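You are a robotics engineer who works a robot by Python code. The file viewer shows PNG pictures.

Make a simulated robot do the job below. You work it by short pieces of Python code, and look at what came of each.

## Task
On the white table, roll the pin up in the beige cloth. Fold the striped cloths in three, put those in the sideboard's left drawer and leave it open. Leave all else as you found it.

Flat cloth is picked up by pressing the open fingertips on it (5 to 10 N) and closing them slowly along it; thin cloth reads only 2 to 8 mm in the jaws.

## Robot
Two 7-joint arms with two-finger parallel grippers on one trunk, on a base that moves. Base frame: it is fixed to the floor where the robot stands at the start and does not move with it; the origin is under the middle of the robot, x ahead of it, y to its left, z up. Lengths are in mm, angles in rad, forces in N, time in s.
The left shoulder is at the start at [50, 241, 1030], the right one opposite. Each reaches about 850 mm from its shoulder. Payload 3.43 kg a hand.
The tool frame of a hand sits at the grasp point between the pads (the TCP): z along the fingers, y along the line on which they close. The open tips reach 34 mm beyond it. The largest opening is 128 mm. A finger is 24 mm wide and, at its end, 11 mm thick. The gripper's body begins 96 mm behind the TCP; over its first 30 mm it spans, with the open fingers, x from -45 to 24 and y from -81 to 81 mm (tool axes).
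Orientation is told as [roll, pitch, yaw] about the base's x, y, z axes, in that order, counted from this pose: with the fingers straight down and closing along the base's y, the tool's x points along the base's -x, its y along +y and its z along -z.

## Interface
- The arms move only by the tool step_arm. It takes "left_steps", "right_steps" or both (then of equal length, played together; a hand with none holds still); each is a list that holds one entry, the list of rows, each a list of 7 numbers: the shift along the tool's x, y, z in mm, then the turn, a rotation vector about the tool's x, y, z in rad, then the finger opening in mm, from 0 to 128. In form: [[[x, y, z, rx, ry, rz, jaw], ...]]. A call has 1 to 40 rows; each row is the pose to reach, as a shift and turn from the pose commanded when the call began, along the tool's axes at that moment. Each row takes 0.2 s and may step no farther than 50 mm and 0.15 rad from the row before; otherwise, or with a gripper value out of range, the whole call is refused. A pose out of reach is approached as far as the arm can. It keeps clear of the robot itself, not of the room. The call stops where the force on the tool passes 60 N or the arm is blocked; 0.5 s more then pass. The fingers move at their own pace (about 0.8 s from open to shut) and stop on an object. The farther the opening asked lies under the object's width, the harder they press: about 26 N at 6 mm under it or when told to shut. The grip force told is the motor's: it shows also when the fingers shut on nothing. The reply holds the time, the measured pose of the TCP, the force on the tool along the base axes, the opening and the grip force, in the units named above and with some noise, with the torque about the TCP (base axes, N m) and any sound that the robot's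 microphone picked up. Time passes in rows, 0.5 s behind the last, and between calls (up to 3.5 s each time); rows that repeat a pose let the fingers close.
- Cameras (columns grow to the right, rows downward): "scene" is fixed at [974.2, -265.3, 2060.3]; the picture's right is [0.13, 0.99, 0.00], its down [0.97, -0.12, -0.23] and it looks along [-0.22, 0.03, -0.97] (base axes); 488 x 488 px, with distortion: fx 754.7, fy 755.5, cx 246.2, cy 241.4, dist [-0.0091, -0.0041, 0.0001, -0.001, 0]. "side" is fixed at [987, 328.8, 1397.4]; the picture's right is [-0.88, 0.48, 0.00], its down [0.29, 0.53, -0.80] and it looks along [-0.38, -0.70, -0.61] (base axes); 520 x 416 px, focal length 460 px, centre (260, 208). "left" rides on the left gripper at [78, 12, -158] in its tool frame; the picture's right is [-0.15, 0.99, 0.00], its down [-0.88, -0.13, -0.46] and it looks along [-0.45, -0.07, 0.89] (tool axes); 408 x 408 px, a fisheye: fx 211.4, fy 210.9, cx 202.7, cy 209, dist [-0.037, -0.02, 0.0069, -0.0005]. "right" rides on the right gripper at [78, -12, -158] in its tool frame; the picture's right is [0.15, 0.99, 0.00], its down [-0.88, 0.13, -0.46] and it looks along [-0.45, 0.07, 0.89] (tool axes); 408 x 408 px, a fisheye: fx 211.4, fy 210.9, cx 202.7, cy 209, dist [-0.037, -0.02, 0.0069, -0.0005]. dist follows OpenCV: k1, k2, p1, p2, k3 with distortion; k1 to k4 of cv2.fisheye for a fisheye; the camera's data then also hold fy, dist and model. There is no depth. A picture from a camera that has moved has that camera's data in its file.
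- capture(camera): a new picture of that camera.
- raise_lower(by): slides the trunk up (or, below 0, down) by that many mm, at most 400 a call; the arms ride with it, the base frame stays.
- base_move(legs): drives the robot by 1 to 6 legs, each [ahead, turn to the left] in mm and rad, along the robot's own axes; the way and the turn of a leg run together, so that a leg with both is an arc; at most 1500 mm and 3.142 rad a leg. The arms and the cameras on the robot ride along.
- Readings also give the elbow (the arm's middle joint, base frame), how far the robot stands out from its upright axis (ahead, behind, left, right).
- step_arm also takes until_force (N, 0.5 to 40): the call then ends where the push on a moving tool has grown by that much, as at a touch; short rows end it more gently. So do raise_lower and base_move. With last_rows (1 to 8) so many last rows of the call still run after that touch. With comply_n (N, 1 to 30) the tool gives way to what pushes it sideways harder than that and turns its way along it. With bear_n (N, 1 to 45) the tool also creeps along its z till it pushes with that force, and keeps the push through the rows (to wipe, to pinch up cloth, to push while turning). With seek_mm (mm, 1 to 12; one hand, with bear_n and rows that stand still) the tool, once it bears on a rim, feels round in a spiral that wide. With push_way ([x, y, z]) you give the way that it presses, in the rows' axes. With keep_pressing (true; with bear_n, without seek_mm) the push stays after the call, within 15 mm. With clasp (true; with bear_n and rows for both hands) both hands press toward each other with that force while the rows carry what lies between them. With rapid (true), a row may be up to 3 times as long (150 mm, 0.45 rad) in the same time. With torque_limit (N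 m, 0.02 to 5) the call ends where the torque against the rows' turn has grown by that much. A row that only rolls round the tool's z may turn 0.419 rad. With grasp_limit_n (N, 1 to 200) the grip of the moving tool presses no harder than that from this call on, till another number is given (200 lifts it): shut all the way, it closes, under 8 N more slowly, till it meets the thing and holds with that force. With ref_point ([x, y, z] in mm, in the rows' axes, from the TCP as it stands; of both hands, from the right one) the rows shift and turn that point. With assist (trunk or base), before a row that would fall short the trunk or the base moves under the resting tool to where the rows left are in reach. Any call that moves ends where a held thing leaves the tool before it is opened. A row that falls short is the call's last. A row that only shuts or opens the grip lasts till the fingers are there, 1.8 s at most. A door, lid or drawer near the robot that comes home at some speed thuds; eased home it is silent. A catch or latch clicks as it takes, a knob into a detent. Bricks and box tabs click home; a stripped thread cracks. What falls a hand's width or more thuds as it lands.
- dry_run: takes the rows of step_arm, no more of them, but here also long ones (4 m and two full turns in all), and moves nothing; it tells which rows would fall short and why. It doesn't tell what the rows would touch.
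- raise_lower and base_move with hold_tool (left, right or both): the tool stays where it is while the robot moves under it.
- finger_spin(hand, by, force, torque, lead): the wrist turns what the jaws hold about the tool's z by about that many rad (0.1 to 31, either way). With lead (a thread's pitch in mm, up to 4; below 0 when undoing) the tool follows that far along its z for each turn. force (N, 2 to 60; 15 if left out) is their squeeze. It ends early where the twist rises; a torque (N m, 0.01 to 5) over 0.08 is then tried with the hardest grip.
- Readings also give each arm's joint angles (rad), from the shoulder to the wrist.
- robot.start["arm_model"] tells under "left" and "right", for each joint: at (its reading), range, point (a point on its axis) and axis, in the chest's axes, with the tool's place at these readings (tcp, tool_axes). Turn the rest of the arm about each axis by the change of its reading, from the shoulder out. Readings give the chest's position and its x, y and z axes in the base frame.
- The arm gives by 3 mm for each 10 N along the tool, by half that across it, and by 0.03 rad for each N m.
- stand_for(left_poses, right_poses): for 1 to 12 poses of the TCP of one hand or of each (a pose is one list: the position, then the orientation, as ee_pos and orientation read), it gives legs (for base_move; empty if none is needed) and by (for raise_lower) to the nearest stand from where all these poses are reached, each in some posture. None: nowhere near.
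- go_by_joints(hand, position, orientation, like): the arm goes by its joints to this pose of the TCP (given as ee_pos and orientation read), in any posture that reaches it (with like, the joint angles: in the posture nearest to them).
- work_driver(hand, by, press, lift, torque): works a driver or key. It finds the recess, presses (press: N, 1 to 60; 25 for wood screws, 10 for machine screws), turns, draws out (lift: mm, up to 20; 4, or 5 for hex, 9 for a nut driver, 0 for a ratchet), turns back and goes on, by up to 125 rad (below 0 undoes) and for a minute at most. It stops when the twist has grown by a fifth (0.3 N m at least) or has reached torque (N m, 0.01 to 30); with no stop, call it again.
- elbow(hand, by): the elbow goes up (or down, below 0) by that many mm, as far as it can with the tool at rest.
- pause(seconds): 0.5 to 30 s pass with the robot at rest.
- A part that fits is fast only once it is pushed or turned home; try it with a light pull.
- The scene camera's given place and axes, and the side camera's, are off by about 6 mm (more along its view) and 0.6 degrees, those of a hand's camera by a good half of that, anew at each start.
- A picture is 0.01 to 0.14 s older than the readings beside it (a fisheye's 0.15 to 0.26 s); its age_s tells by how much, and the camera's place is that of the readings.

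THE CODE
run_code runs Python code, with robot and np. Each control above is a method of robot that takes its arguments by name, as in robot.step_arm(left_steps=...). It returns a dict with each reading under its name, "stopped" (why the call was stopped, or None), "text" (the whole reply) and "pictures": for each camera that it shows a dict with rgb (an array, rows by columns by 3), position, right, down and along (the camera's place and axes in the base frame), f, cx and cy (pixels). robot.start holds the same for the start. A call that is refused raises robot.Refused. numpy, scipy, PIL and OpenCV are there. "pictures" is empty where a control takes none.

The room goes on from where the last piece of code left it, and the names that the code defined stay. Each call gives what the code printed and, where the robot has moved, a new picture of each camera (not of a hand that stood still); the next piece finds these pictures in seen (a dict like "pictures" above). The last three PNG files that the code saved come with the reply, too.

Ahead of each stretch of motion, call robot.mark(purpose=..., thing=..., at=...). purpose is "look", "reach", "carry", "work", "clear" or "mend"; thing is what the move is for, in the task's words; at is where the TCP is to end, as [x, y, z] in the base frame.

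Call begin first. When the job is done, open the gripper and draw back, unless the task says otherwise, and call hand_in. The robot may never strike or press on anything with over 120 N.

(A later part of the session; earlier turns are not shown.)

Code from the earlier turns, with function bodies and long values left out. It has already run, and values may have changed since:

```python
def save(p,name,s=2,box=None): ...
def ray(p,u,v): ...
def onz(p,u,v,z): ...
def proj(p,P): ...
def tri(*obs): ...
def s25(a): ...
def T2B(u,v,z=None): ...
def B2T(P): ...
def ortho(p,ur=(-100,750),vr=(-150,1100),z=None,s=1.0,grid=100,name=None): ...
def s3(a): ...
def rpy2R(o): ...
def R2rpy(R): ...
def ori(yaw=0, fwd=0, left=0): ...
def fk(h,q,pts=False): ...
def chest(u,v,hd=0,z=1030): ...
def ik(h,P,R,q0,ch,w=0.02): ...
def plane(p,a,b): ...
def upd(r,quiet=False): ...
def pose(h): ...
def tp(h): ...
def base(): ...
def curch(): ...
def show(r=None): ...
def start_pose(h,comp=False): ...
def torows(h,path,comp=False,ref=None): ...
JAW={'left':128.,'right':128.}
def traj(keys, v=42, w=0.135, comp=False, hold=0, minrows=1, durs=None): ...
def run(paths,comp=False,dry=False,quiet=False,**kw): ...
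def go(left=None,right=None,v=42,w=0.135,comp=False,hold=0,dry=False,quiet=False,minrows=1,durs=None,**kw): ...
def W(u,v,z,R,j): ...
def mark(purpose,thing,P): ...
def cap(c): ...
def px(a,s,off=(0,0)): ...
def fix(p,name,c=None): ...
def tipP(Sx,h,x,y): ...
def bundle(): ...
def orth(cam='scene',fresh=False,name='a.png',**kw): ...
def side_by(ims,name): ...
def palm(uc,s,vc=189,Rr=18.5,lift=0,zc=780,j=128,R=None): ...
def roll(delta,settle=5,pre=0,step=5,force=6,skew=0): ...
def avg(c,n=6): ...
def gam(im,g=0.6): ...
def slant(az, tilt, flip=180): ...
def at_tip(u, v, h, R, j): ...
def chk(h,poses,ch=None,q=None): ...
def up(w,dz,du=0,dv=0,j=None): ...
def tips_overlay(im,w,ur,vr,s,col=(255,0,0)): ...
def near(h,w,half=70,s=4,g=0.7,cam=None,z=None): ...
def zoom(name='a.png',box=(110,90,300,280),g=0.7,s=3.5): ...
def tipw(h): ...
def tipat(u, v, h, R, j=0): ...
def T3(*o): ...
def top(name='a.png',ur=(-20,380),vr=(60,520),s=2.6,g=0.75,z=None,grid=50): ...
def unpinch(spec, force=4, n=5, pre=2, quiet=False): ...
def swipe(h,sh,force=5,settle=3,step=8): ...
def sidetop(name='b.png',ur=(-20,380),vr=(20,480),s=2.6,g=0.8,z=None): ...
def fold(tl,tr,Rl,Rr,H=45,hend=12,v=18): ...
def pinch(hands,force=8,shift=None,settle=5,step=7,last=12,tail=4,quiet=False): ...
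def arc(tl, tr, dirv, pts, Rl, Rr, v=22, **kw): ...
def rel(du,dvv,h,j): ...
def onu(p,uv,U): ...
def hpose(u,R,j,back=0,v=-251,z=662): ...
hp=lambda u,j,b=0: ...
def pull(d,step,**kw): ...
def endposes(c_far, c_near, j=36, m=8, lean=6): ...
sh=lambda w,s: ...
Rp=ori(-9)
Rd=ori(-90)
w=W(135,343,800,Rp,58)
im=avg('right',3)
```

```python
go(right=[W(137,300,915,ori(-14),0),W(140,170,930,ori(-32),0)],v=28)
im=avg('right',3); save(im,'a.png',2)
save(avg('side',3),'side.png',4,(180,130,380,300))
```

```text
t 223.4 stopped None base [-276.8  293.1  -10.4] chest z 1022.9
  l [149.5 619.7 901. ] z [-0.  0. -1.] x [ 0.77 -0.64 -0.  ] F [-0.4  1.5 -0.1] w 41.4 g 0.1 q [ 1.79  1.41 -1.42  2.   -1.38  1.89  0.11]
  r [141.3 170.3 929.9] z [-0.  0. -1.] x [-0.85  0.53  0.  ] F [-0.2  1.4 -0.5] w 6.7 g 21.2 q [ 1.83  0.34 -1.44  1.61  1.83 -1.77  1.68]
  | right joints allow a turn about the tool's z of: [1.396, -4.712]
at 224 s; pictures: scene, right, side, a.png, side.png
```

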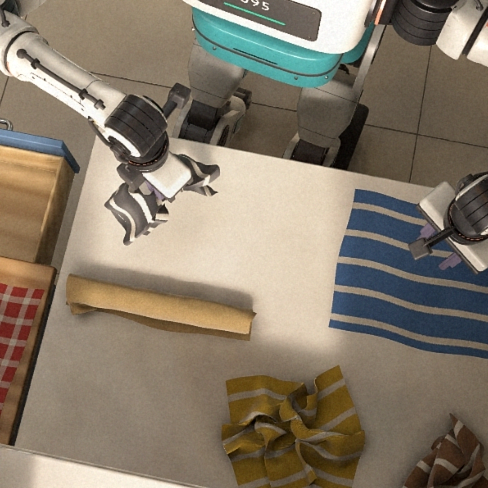

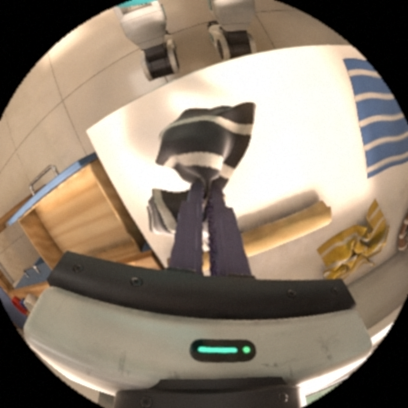

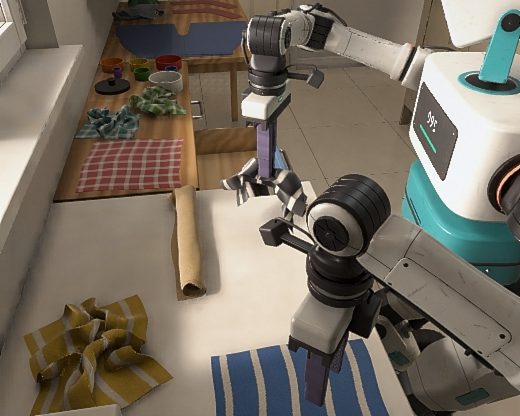

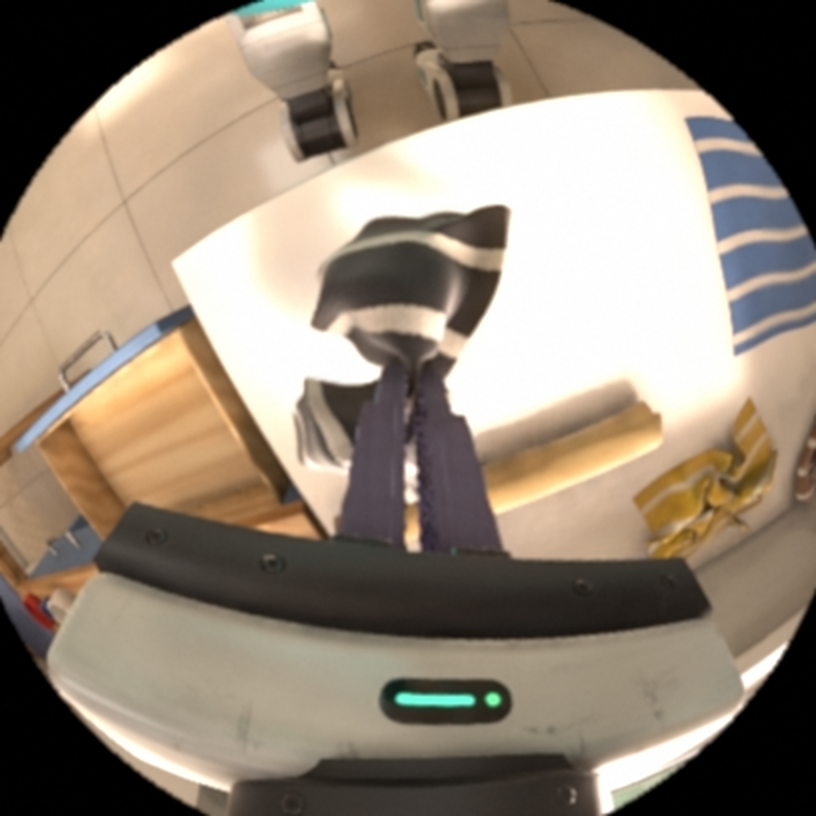

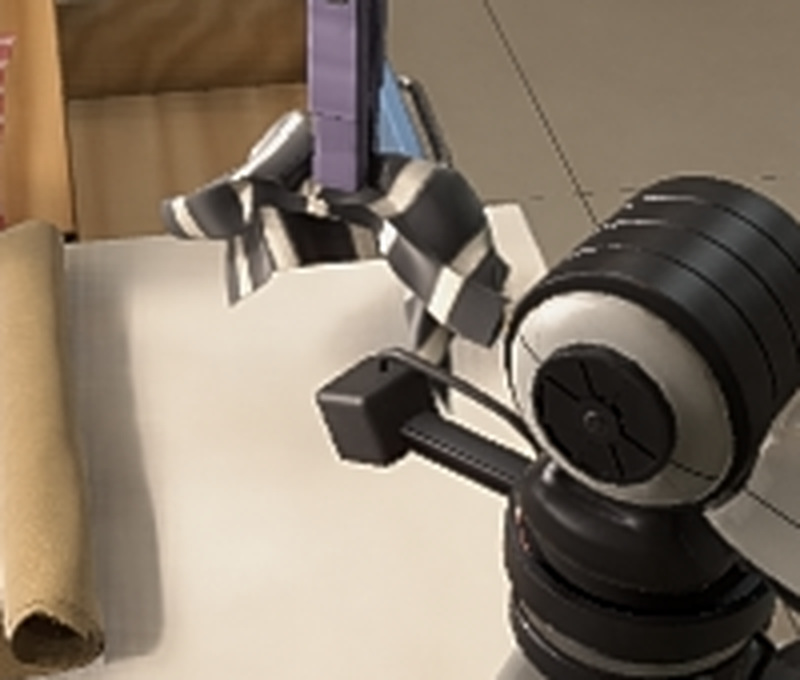

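```python
go(right=[W(165,-60,925,ori(-64),0),W(188,-232,865,ori(-88),0),W(190,-250,745,Rd,0)],v=34)
im=avg('right',3); save(im,'a.png',2)
save(avg('side',3),'side.png',5,(170,60,330,220))
```

```text
t 228.5 stopped None base [-276.8  293.1  -10.4] chest z 1021.6
  l [149.5 619.6 901.1] z [-0.  0. -1.] x [ 0.77 -0.64 -0.  ] F [-0.2  1.8 -0.2] w 41.4 g 0.0 q [ 1.79  1.41 -1.42  2.   -1.38  1.89  0.11]
  r [ 189.6 -250.4  746.4] z [-0. -0. -1.] x [-0.  1. -0.] F [-0.3  0.8  0.3] w 6.3 g 20.8 q [ 1.51  0.9  -1.6   1.03  1.57 -1.48  1.52]
  | right joints allow a turn about the tool's z of: [1.396, -4.363]
at 229 s; pictures: scene, right, side, a.png, side.png
```

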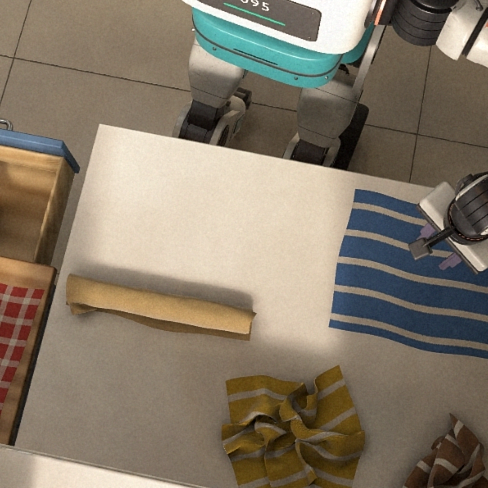

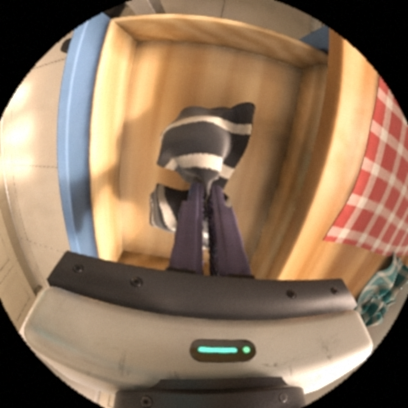

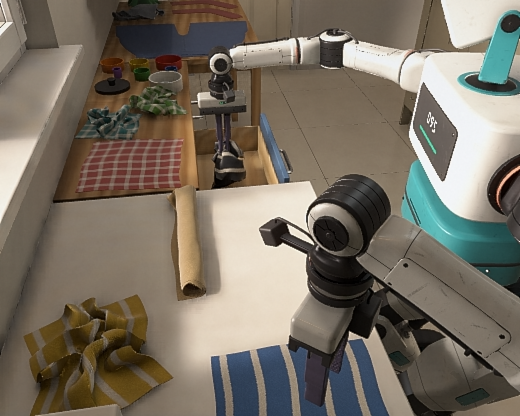

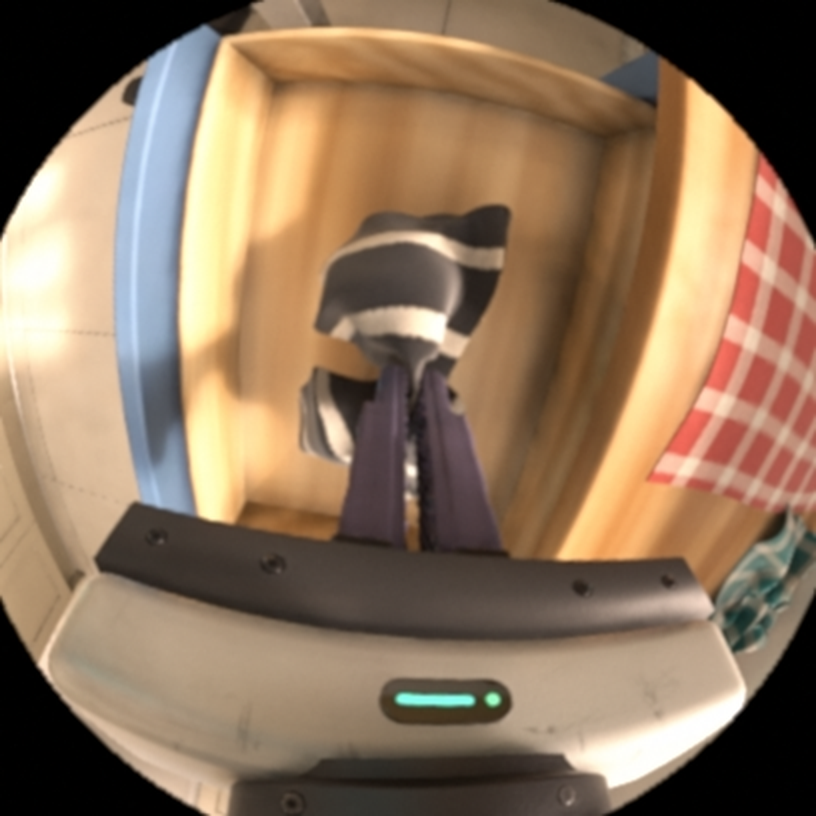

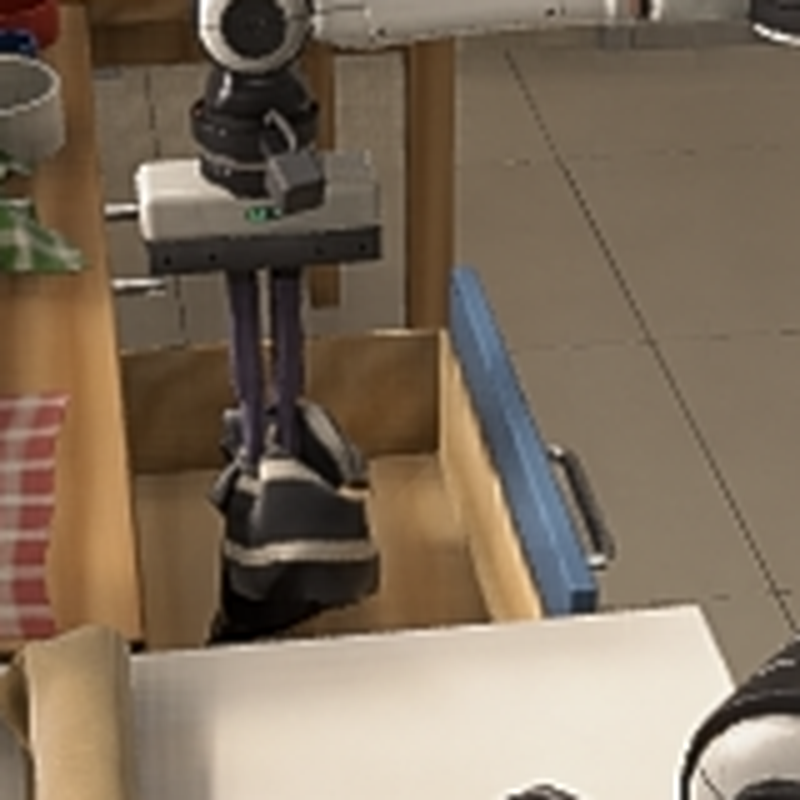

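```python
p=avg('right',3)
ortho(p,ur=(20,360),vr=(-480,-20),s=2,grid=20,z=596,name='a.png')
ortho(p,ur=(200,340),vr=(-360,-140),s=4,grid=20,z=760,name='b.png')
ps=avg('side',3)
ortho(ps,ur=(200,340),vr=(-460,0),s=2,grid=20,z=760,name='c.png');
```

```text
at 229 s; pictures: a.png, b.png, c.png
```

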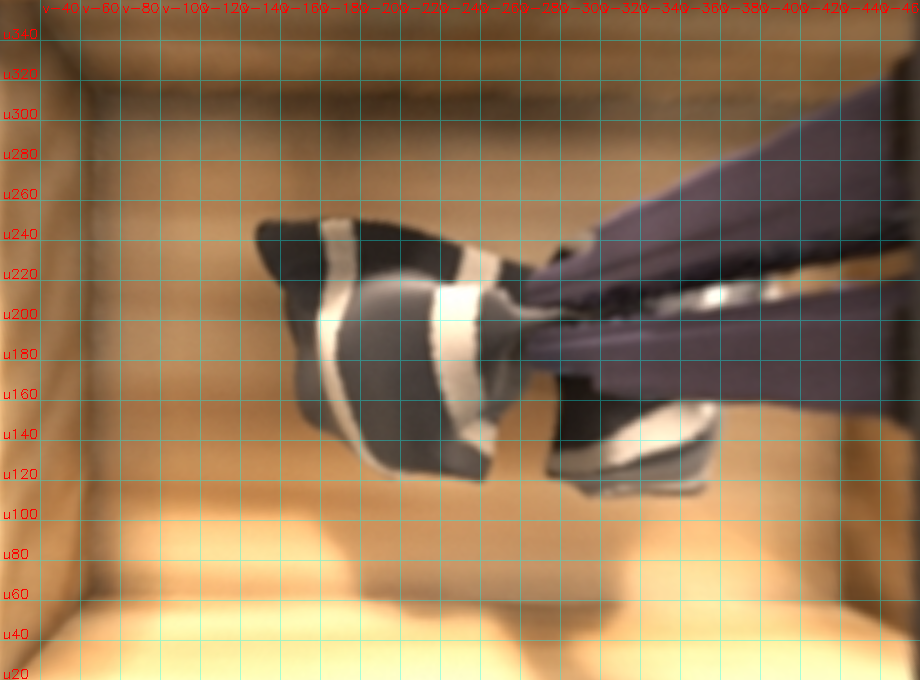

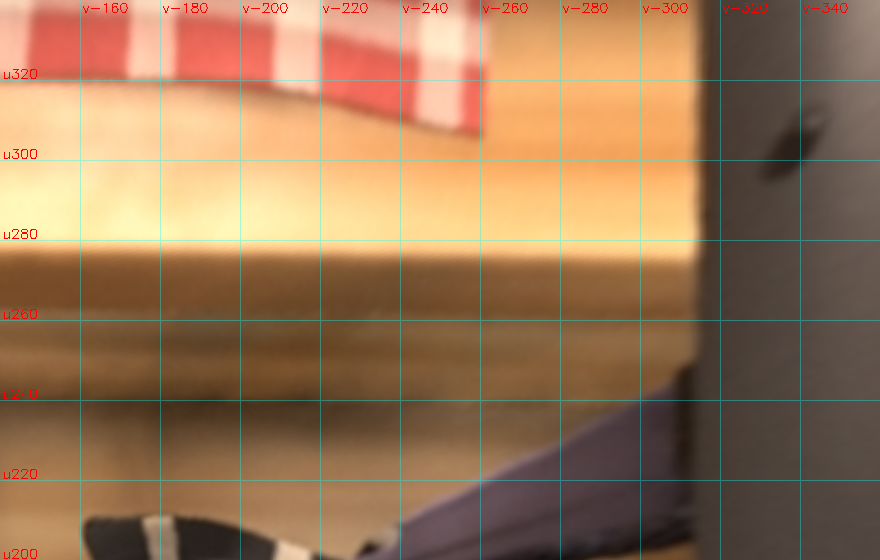

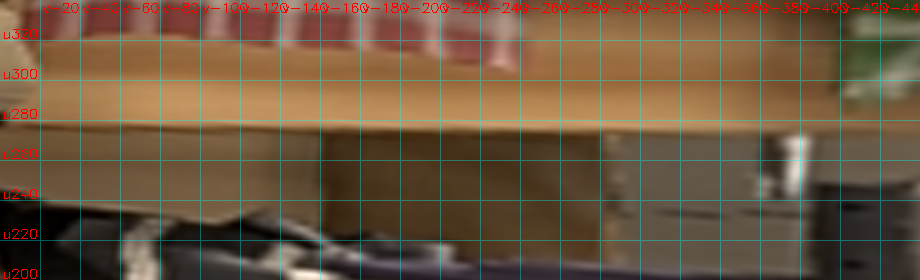

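```python
go(right=[W(216,-245,714,Rd,0),W(202,-244,676,Rd,0),W(184,-243,652,Rd,0),W(178,-243,641,Rd,0)],v=16)
im=avg('right',3); save(im,'a.png',2)
save(avg('side',3),'side.png',5,(170,60,330,220))
```

```text
t 231.7 stopped None base [-276.8  293.2  -10.4] chest z 1023.7
  l [149.1 620.  901.1] z [-0.  0. -1.] x [ 0.77 -0.64 -0.  ] F [ 0.   1.8 -0.2] w 41.4 g 0.1 q [ 1.78  1.41 -1.42  2.   -1.38  1.88  0.11]
  r [ 179. -243.  645.] z [ 0. -0. -1.] x [-0.  1. -0.] F [ 0.9 -0.8  7.4] w 6.3 g 20.5 q [ 1.32  0.87 -1.62  1.    1.56 -1.27  1.52]
  | right joints allow a turn about the tool's z of: [1.396, -4.538]
at 232 s; pictures: scene, right, side, a.png, side.png
```

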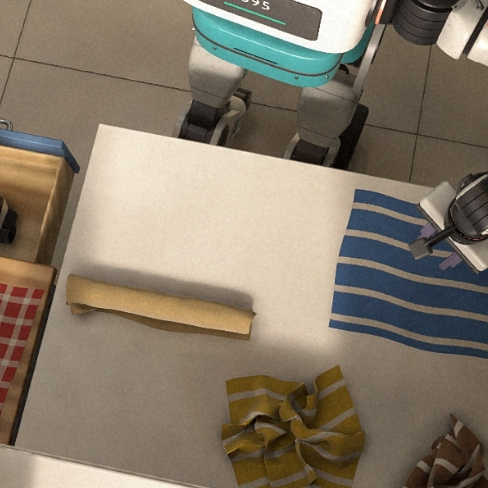

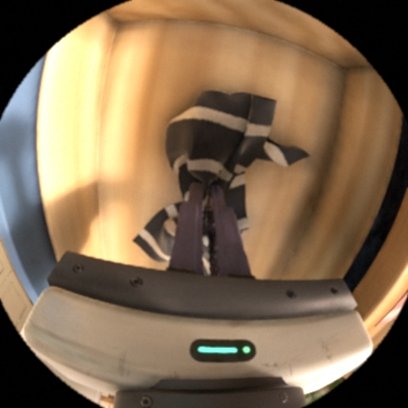

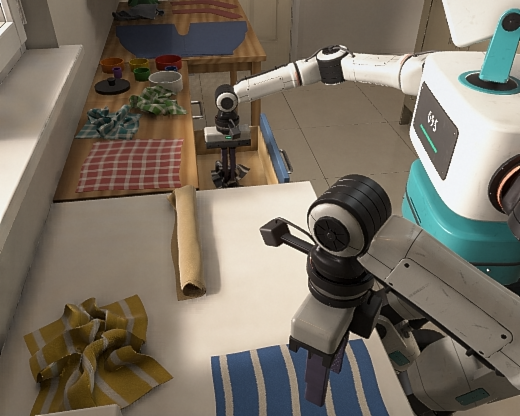

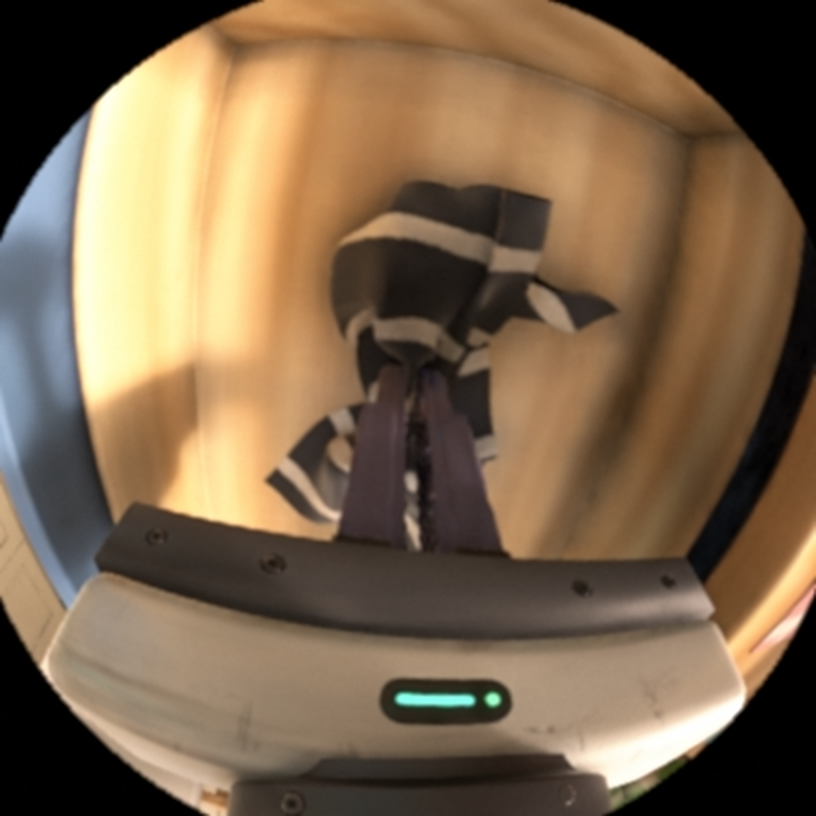

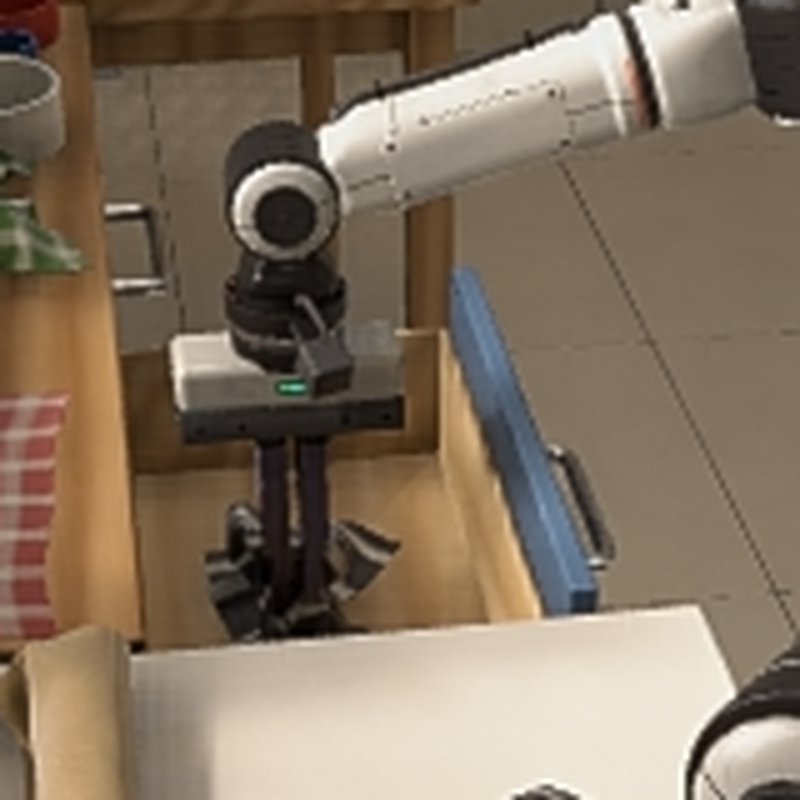

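```python
p=avg('right',4); p['rgb']=gam(p['rgb'],0.6)
ortho(p,ur=(40,330),vr=(-440,-50),s=2.6,grid=20,z=602,name='a.png')
ps=avg('side',6); ps['rgb']=gam(ps['rgb'],0.6)
save(ps,'b.png',10,(195,140,275,200))
ps=avg('scene',6); ps['rgb']=gam(ps['rgb'],0.6)
save(ps,'c.png',6,(0,130,110,290))
```

```text
at 232 s; pictures: a.png, b.png, c.png
```

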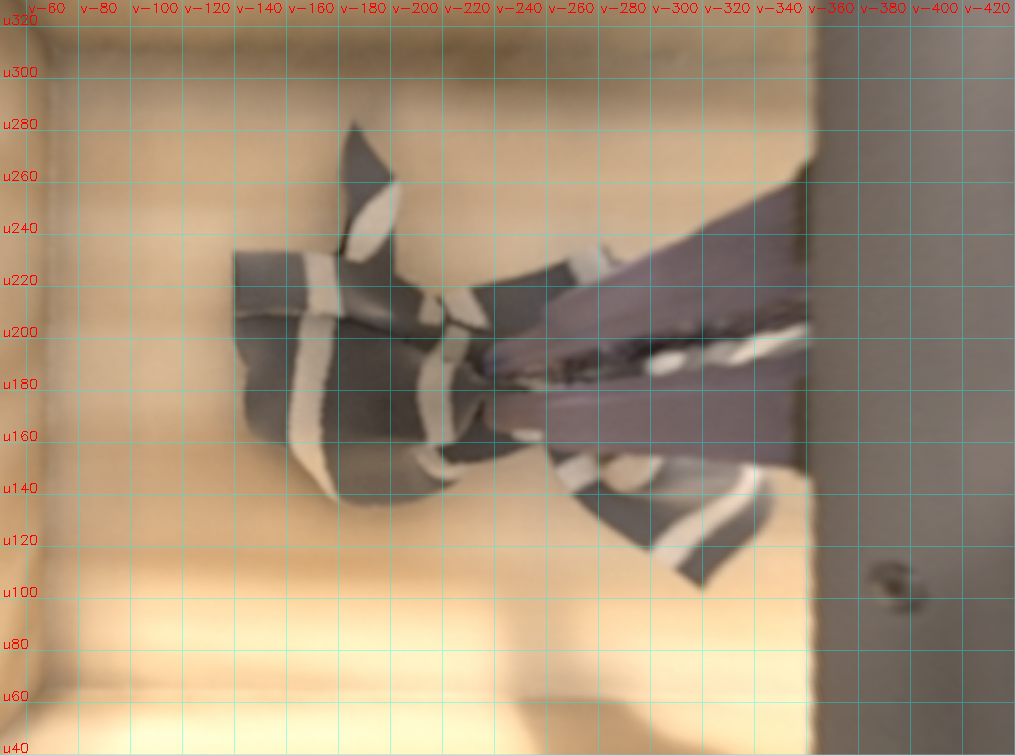

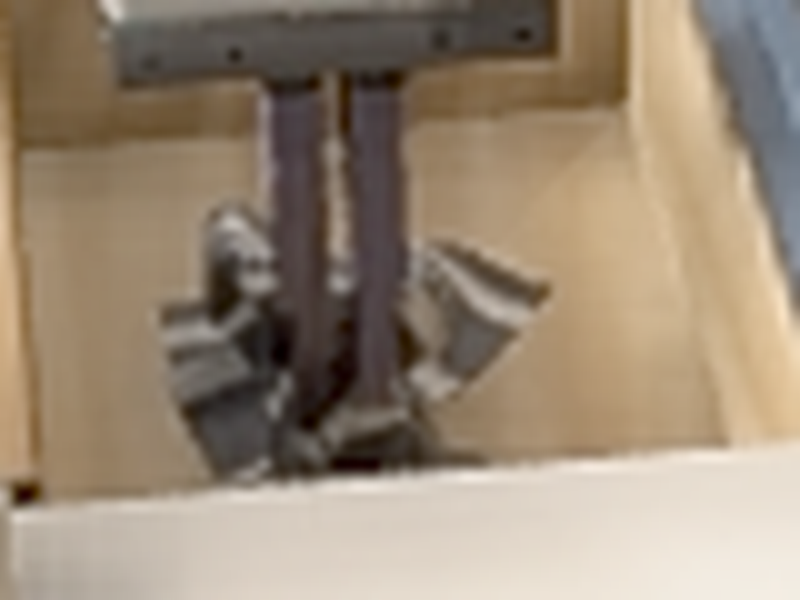

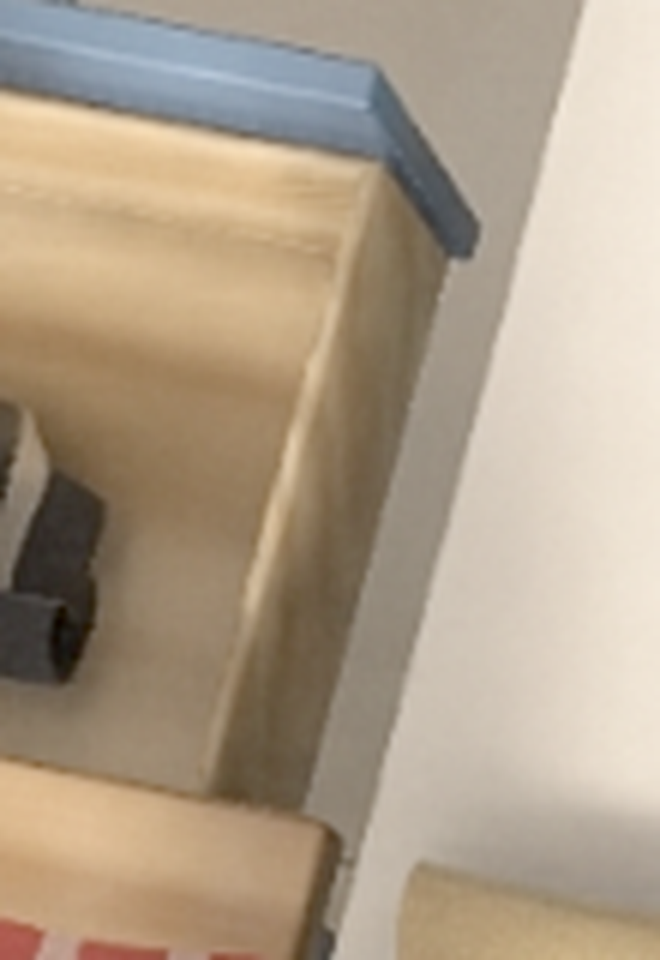

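```python
ps=avg('side',6); ps['rgb']=gam(ps['rgb'],0.6)
ortho(ps,ur=(40,330),vr=(-480,-150),s=2.6,grid=20,z=615,name='b.png');
p=avg('right',4); p['rgb']=gam(p['rgb'],0.6); save(p,'a.png',4,(110,70,330,290))
```

```text
at 232 s; pictures: b.png, a.png
```

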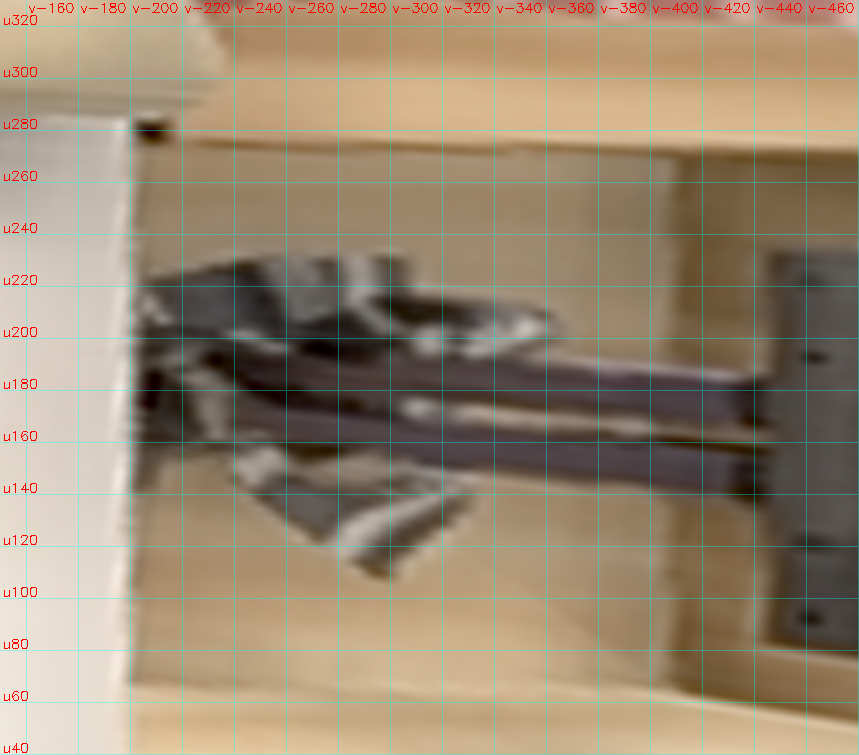

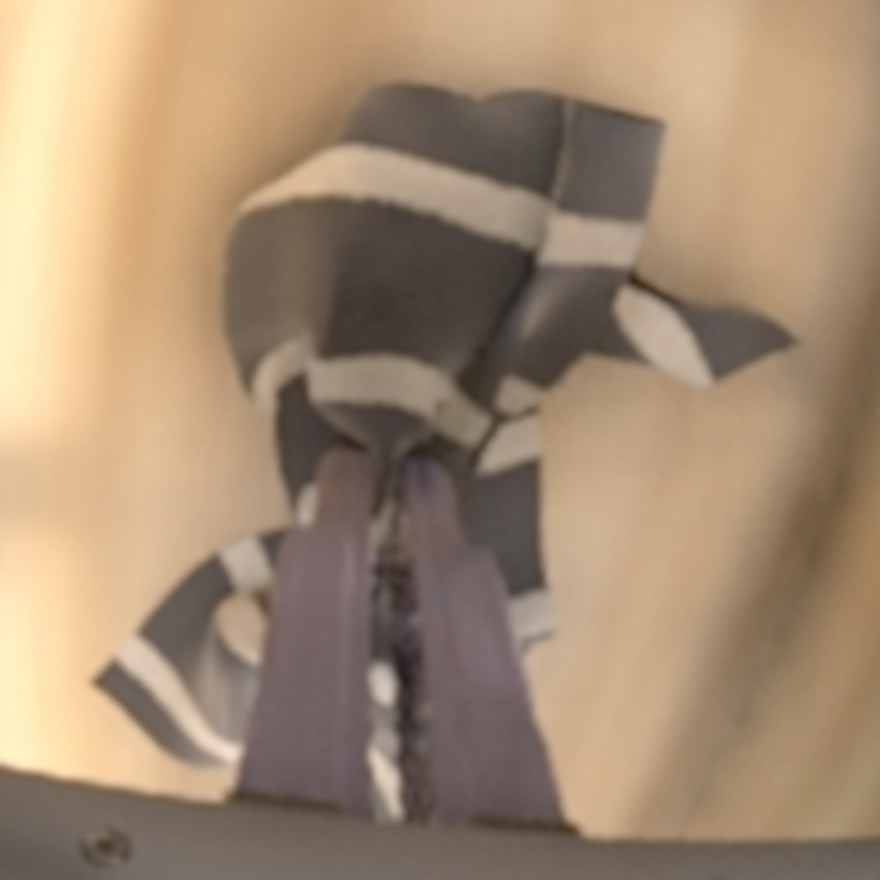

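```python
def TP(u,v,z,R,j=0): return (T2B(u,v,z)-R@np.array([0,0,34.]),R,j)
ws=[TP(180,-275,690,ori(-90,0,20)),TP(180,-295,712,ori(-90,0,38)),TP(180,-250,668,ori(-90,0,45)),TP(180,-200,632,ori(-90,0,45)),TP(180,-215,622,ori(-90,0,28)),TP(180,-262,616,ori(-90,0,0))]
chk('right',ws)
go(right=ws[:4],v=22,dry=True);
```

```text
r [ 180. -287.  722.] [ 1.41  0.63 -1.43  0.14  1.78 -1.65  0.89] err 6 0.01 elbow [ -46. -159.  984.]
r [ 180. -316.  739.] [ 1.38  0.73 -1.33  0.13  1.91 -1.79  0.83] err 50 0.13 elbow [ -69. -181.  983.]
r [ 180. -274.  692.] [ 1.25  0.69 -1.23  0.13  1.97 -1.78  0.83] err 48 0.12 elbow [ -68. -173.  952.]
r [ 180. -224.  656.] [ 1.18  0.63 -1.2   0.13  1.98 -1.73  0.84] err 32 0.08 elbow [ -60. -157.  931.]
r [ 180. -231.  652.] [ 1.24  0.58 -1.32  0.13  1.85 -1.6   0.88] err 5 0.01 elbow [ -45. -146.  942.]
r [ 180. -262.  650.] [ 1.24  0.85 -1.44  0.91  1.48 -1.34  1.44] err 0 0.0 elbow [-106. -203.  956.]
DRY 14 rows: right hand would fall short: row 5, 6, 7, 8, 9, 10, 11, 12, 13, 14 (row 5: the arm is stretched; short by 10.0 mm and 0.07 rad; no clear posture reaches the last pose from here; it does with the base 100.0 mm ahead and 0.0 to the left and the trunk moved by -150.0; it does with the tool turned by [-0.436, -0.122, -0.262] rad about the base axes; with assist the robot looks for a place from which the rows are in reach)
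at 232 s; pictures: scene, side
```

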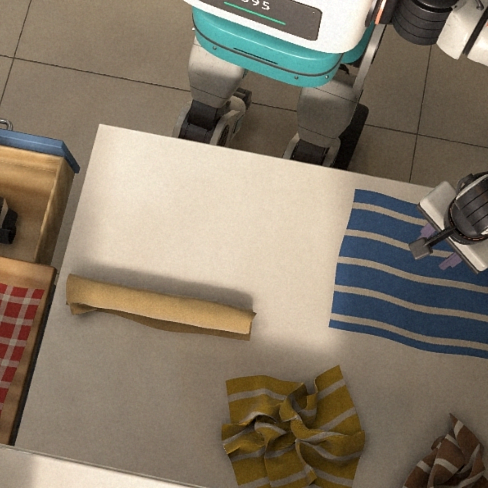

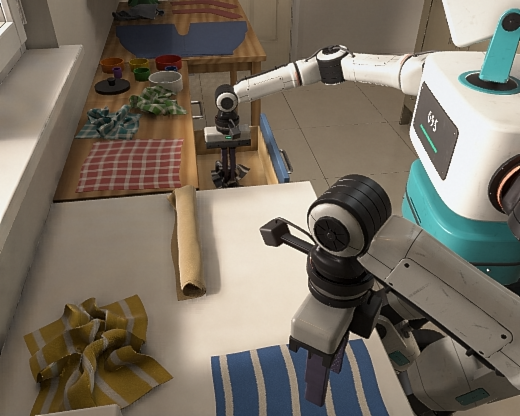

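```python
ws=[TP(180,-222,665,ori(-90,0,-8)),TP(180,-192,712,ori(-90,0,-24)),TP(180,-240,664,ori(-90,0,-33)),TP(180,-292,634,ori(-90,0,-35))]
chk('right',ws)
mark('mend','black striped cloth',ws[-1][0])
go(right=ws,v=22)
p=avg('right',3); p['rgb']=gam(p['rgb'],0.6); save(p,'a.png',3,(60,50,360,300))
ps=avg('side',4); ps['rgb']=gam(ps['rgb'],0.6)
save(ps,'b.png',8,(185,110,295,200))
```

```text
r [ 180. -217.  699.] [ 1.44  0.91 -1.66  1.26  1.41 -1.39  1.77] err 0 0.0 elbow [-112. -215.  995.]
r [ 180. -178.  743.] [ 1.54  0.83 -1.73  1.5   1.19 -1.59  2.08] err 0 0.0 elbow [ -90. -202. 1013.]
r [ 180. -221.  693.] [ 1.45  0.8  -1.82  1.4   1.03 -1.51  2.12] err 0 0.0 elbow [ -84. -195.  992.]
r [ 180. -272.  662.] [ 1.4   0.8  -1.85  1.26  0.98 -1.38  2.05] err 0 0.0 elbow [ -88. -196.  979.]
t 234.9 stopped None base [-276.8  293.1  -10.4] chest z 1021.8
  l [149.5 619.7 901. ] z [-0.  0. -1.] x [ 0.77 -0.64 -0.  ] F [-0.2  2.1  0.1] w 41.4 g 0.1 q [ 1.79  1.41 -1.42  2.   -1.38  1.89  0.11]
  r [ 179.3 -273.   658.1] z [-0.   -0.57 -0.82] x [ 0.    0.82 -0.57] F [-1.8  1.4  1. ] w 6.3 g 20.4 q [ 1.41  0.8  -1.88  1.26  1.   -1.37  2.06]
  | right joints allow a turn about the tool's z of: [1.047, -5.061]
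at 235 s; pictures: scene, right, side, a.png, b.png
```

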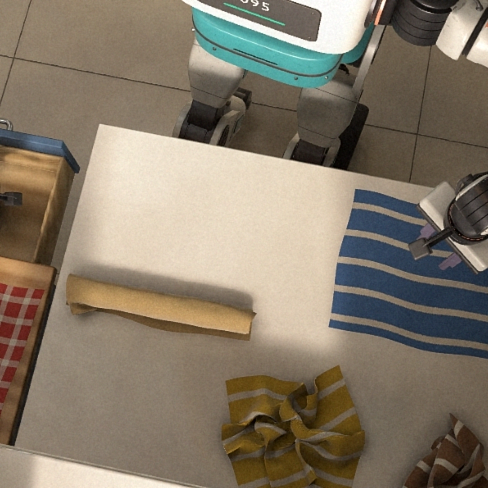

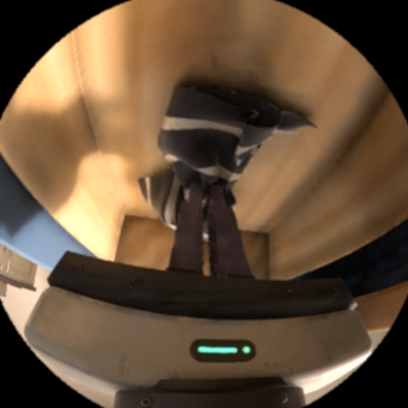

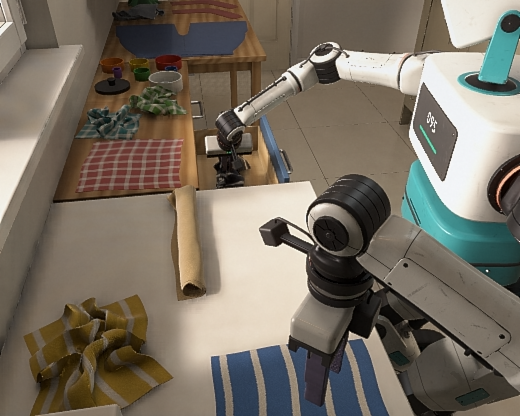

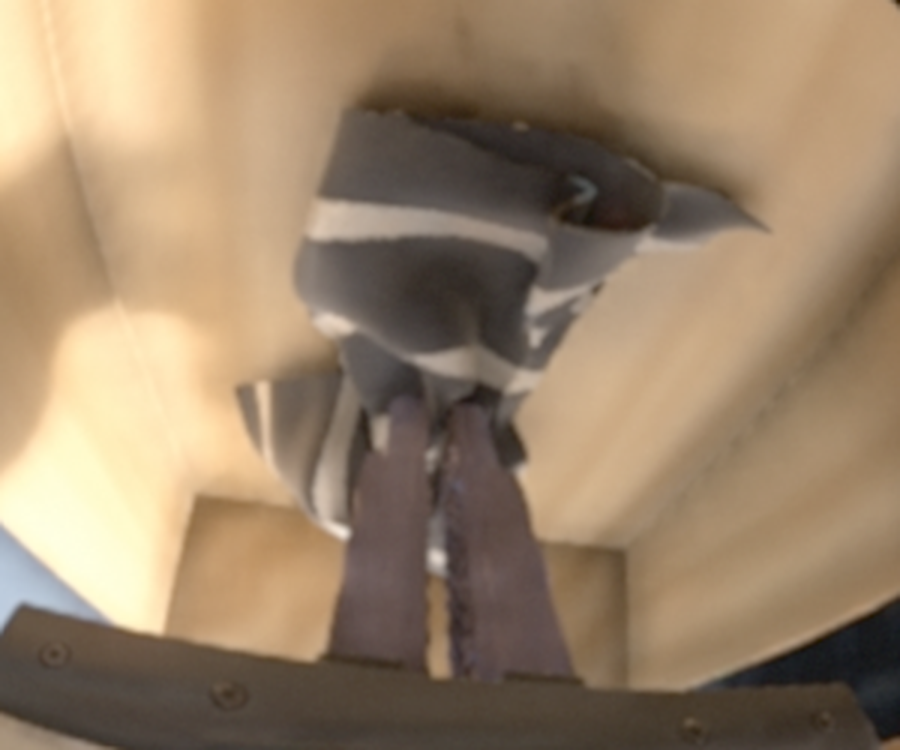

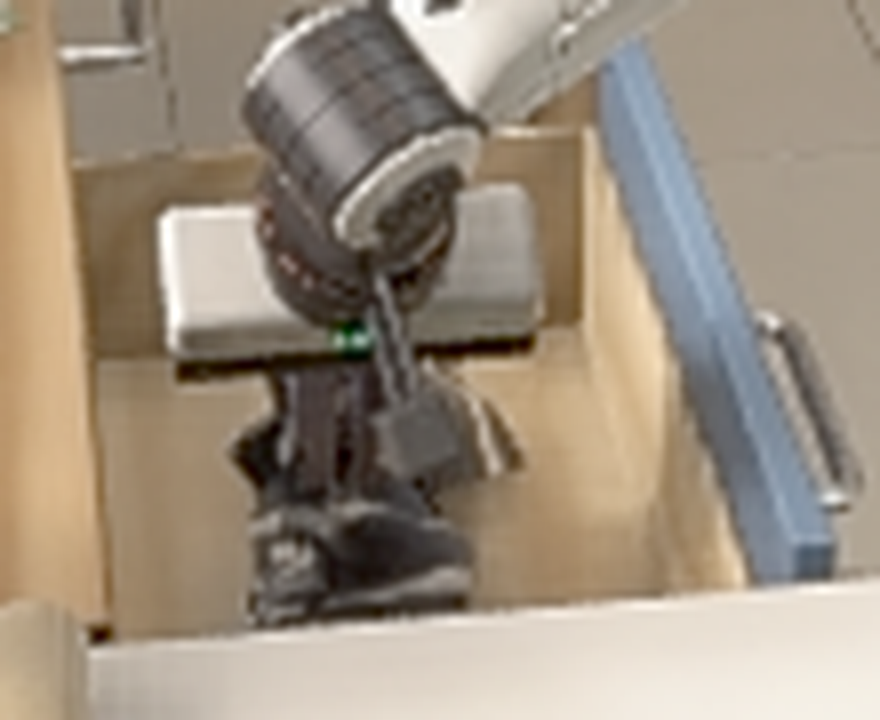

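```python
ws=[TP(180,-262,625,ori(-90,0,-22)),TP(180,-232,617,ori(-90,0,-6)),TP(180,-222,613,ori(-90,0,0))]
mark('mend','black striped cloth',ws[-1][0])
go(right=ws,v=16,w=0.1)
p=avg('right',3); p['rgb']=gam(p['rgb'],0.6); ortho(p,ur=(40,330),vr=(-440,-50),s=2.6,grid=20,z=610,name='a.png')
ps=avg('side',4); ps['rgb']=gam(ps['rgb'],0.6)
save(ps,'b.png',8,(185,110,295,200))
```

```text
t 236.9 stopped None base [-276.8  293.1  -10.4] chest z 1022.0
  l [149.4 619.6 901. ] z [-0.  0. -1.] x [ 0.77 -0.64 -0.  ] F [-0.   1.7  0.2] w 41.4 g 0.1 q [ 1.79  1.41 -1.42  2.   -1.38  1.89  0.11]
  r [ 179.6 -222.2  647.7] z [ 0.  0. -1.] x [-0.  1.  0.] F [-0.3 -1.5  1.5] w 6.3 g 20.7 q [ 1.34  0.88 -1.65  1.08  1.57 -1.27  1.59]
  | right joints allow a turn about the tool's z of: [1.396, -4.538]
at 237 s; pictures: scene, right, side, a.png, b.png
```

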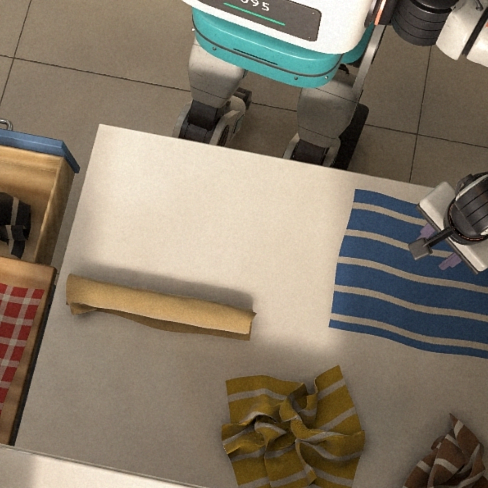

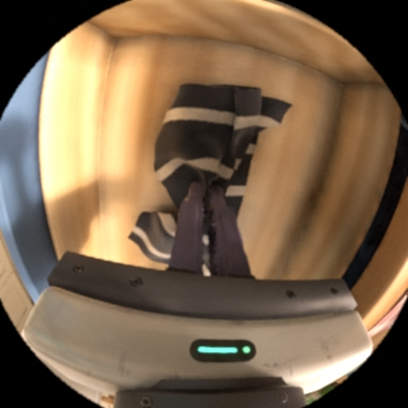

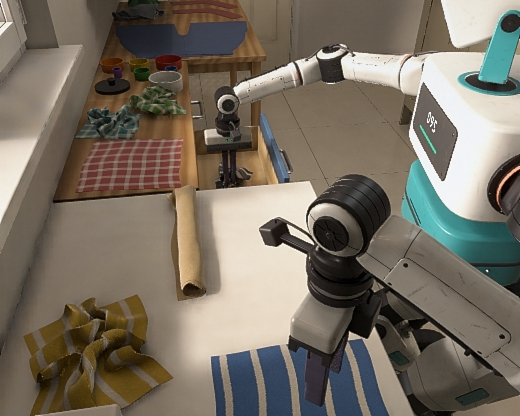

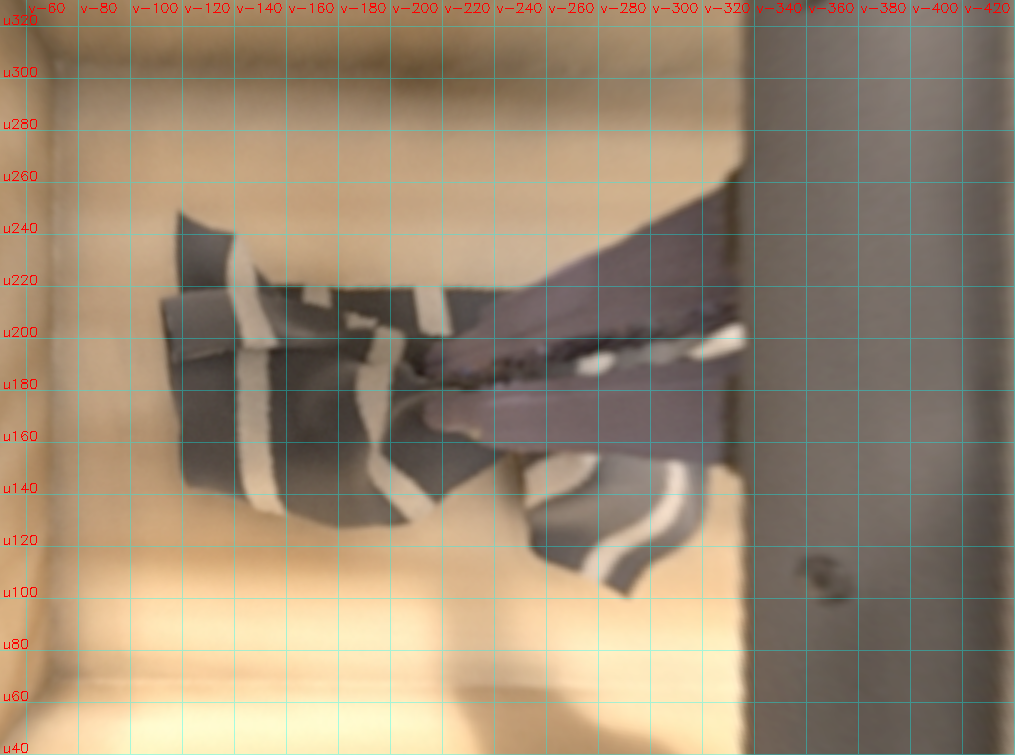

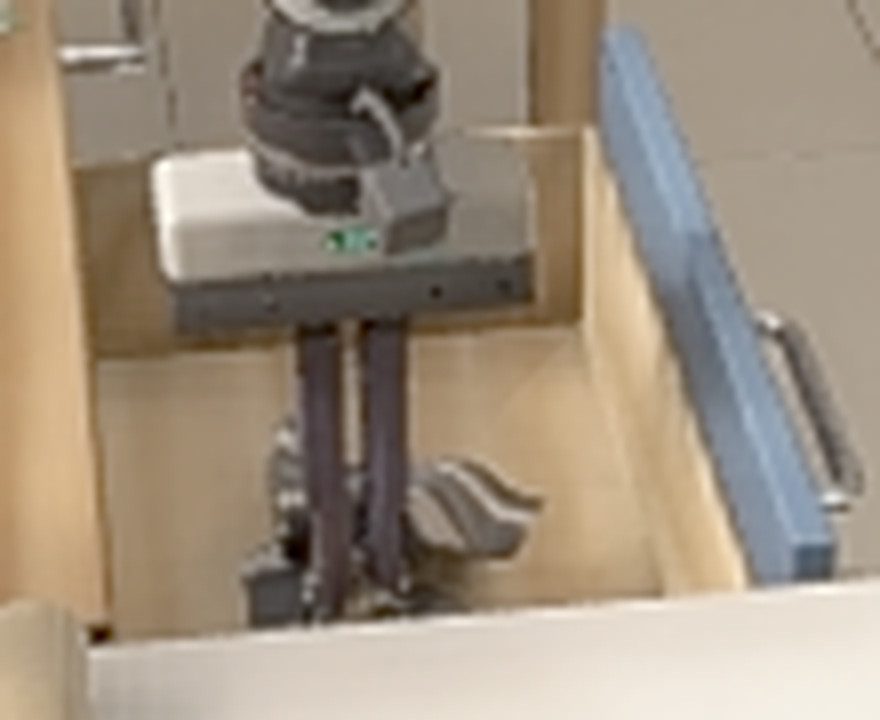

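```python
mark('work','black striped cloth',T2B(180,-222,644))
unpinch({'right':(64,(0,0))},force=6,n=7,pre=4)
p=avg('right',3); p['rgb']=gam(p['rgb'],0.6); ortho(p,ur=(40,330),vr=(-440,-50),s=2.6,grid=20,z=610,name='a.png')
ps=avg('side',4); ps['rgb']=gam(ps['rgb'],0.6)
save(ps,'b.png',8,(185,110,295,200))
```

```text
t 239.8 stopped None base [-276.8  293.2  -10.4] chest z 1022.1
  l [149.3 619.8 901.1] z [-0.  0. -1.] x [ 0.77 -0.64 -0.  ] F [-0.   1.7  0.2] w 41.4 g 0.0 q [ 1.79  1.41 -1.42  2.   -1.38  1.89  0.11]
  r [ 180.2 -221.9  634.4] z [ 0.  0. -1.] x [-0.  1.  0.] F [0.4 0.9 4.6] w 64.4 g 0.0 q [ 1.31  0.86 -1.65  1.05  1.56 -1.25  1.58]
  | right joints allow a turn about the tool's z of: [1.396, -4.538]
at 240 s; pictures: scene, right, side, a.png, b.png
```

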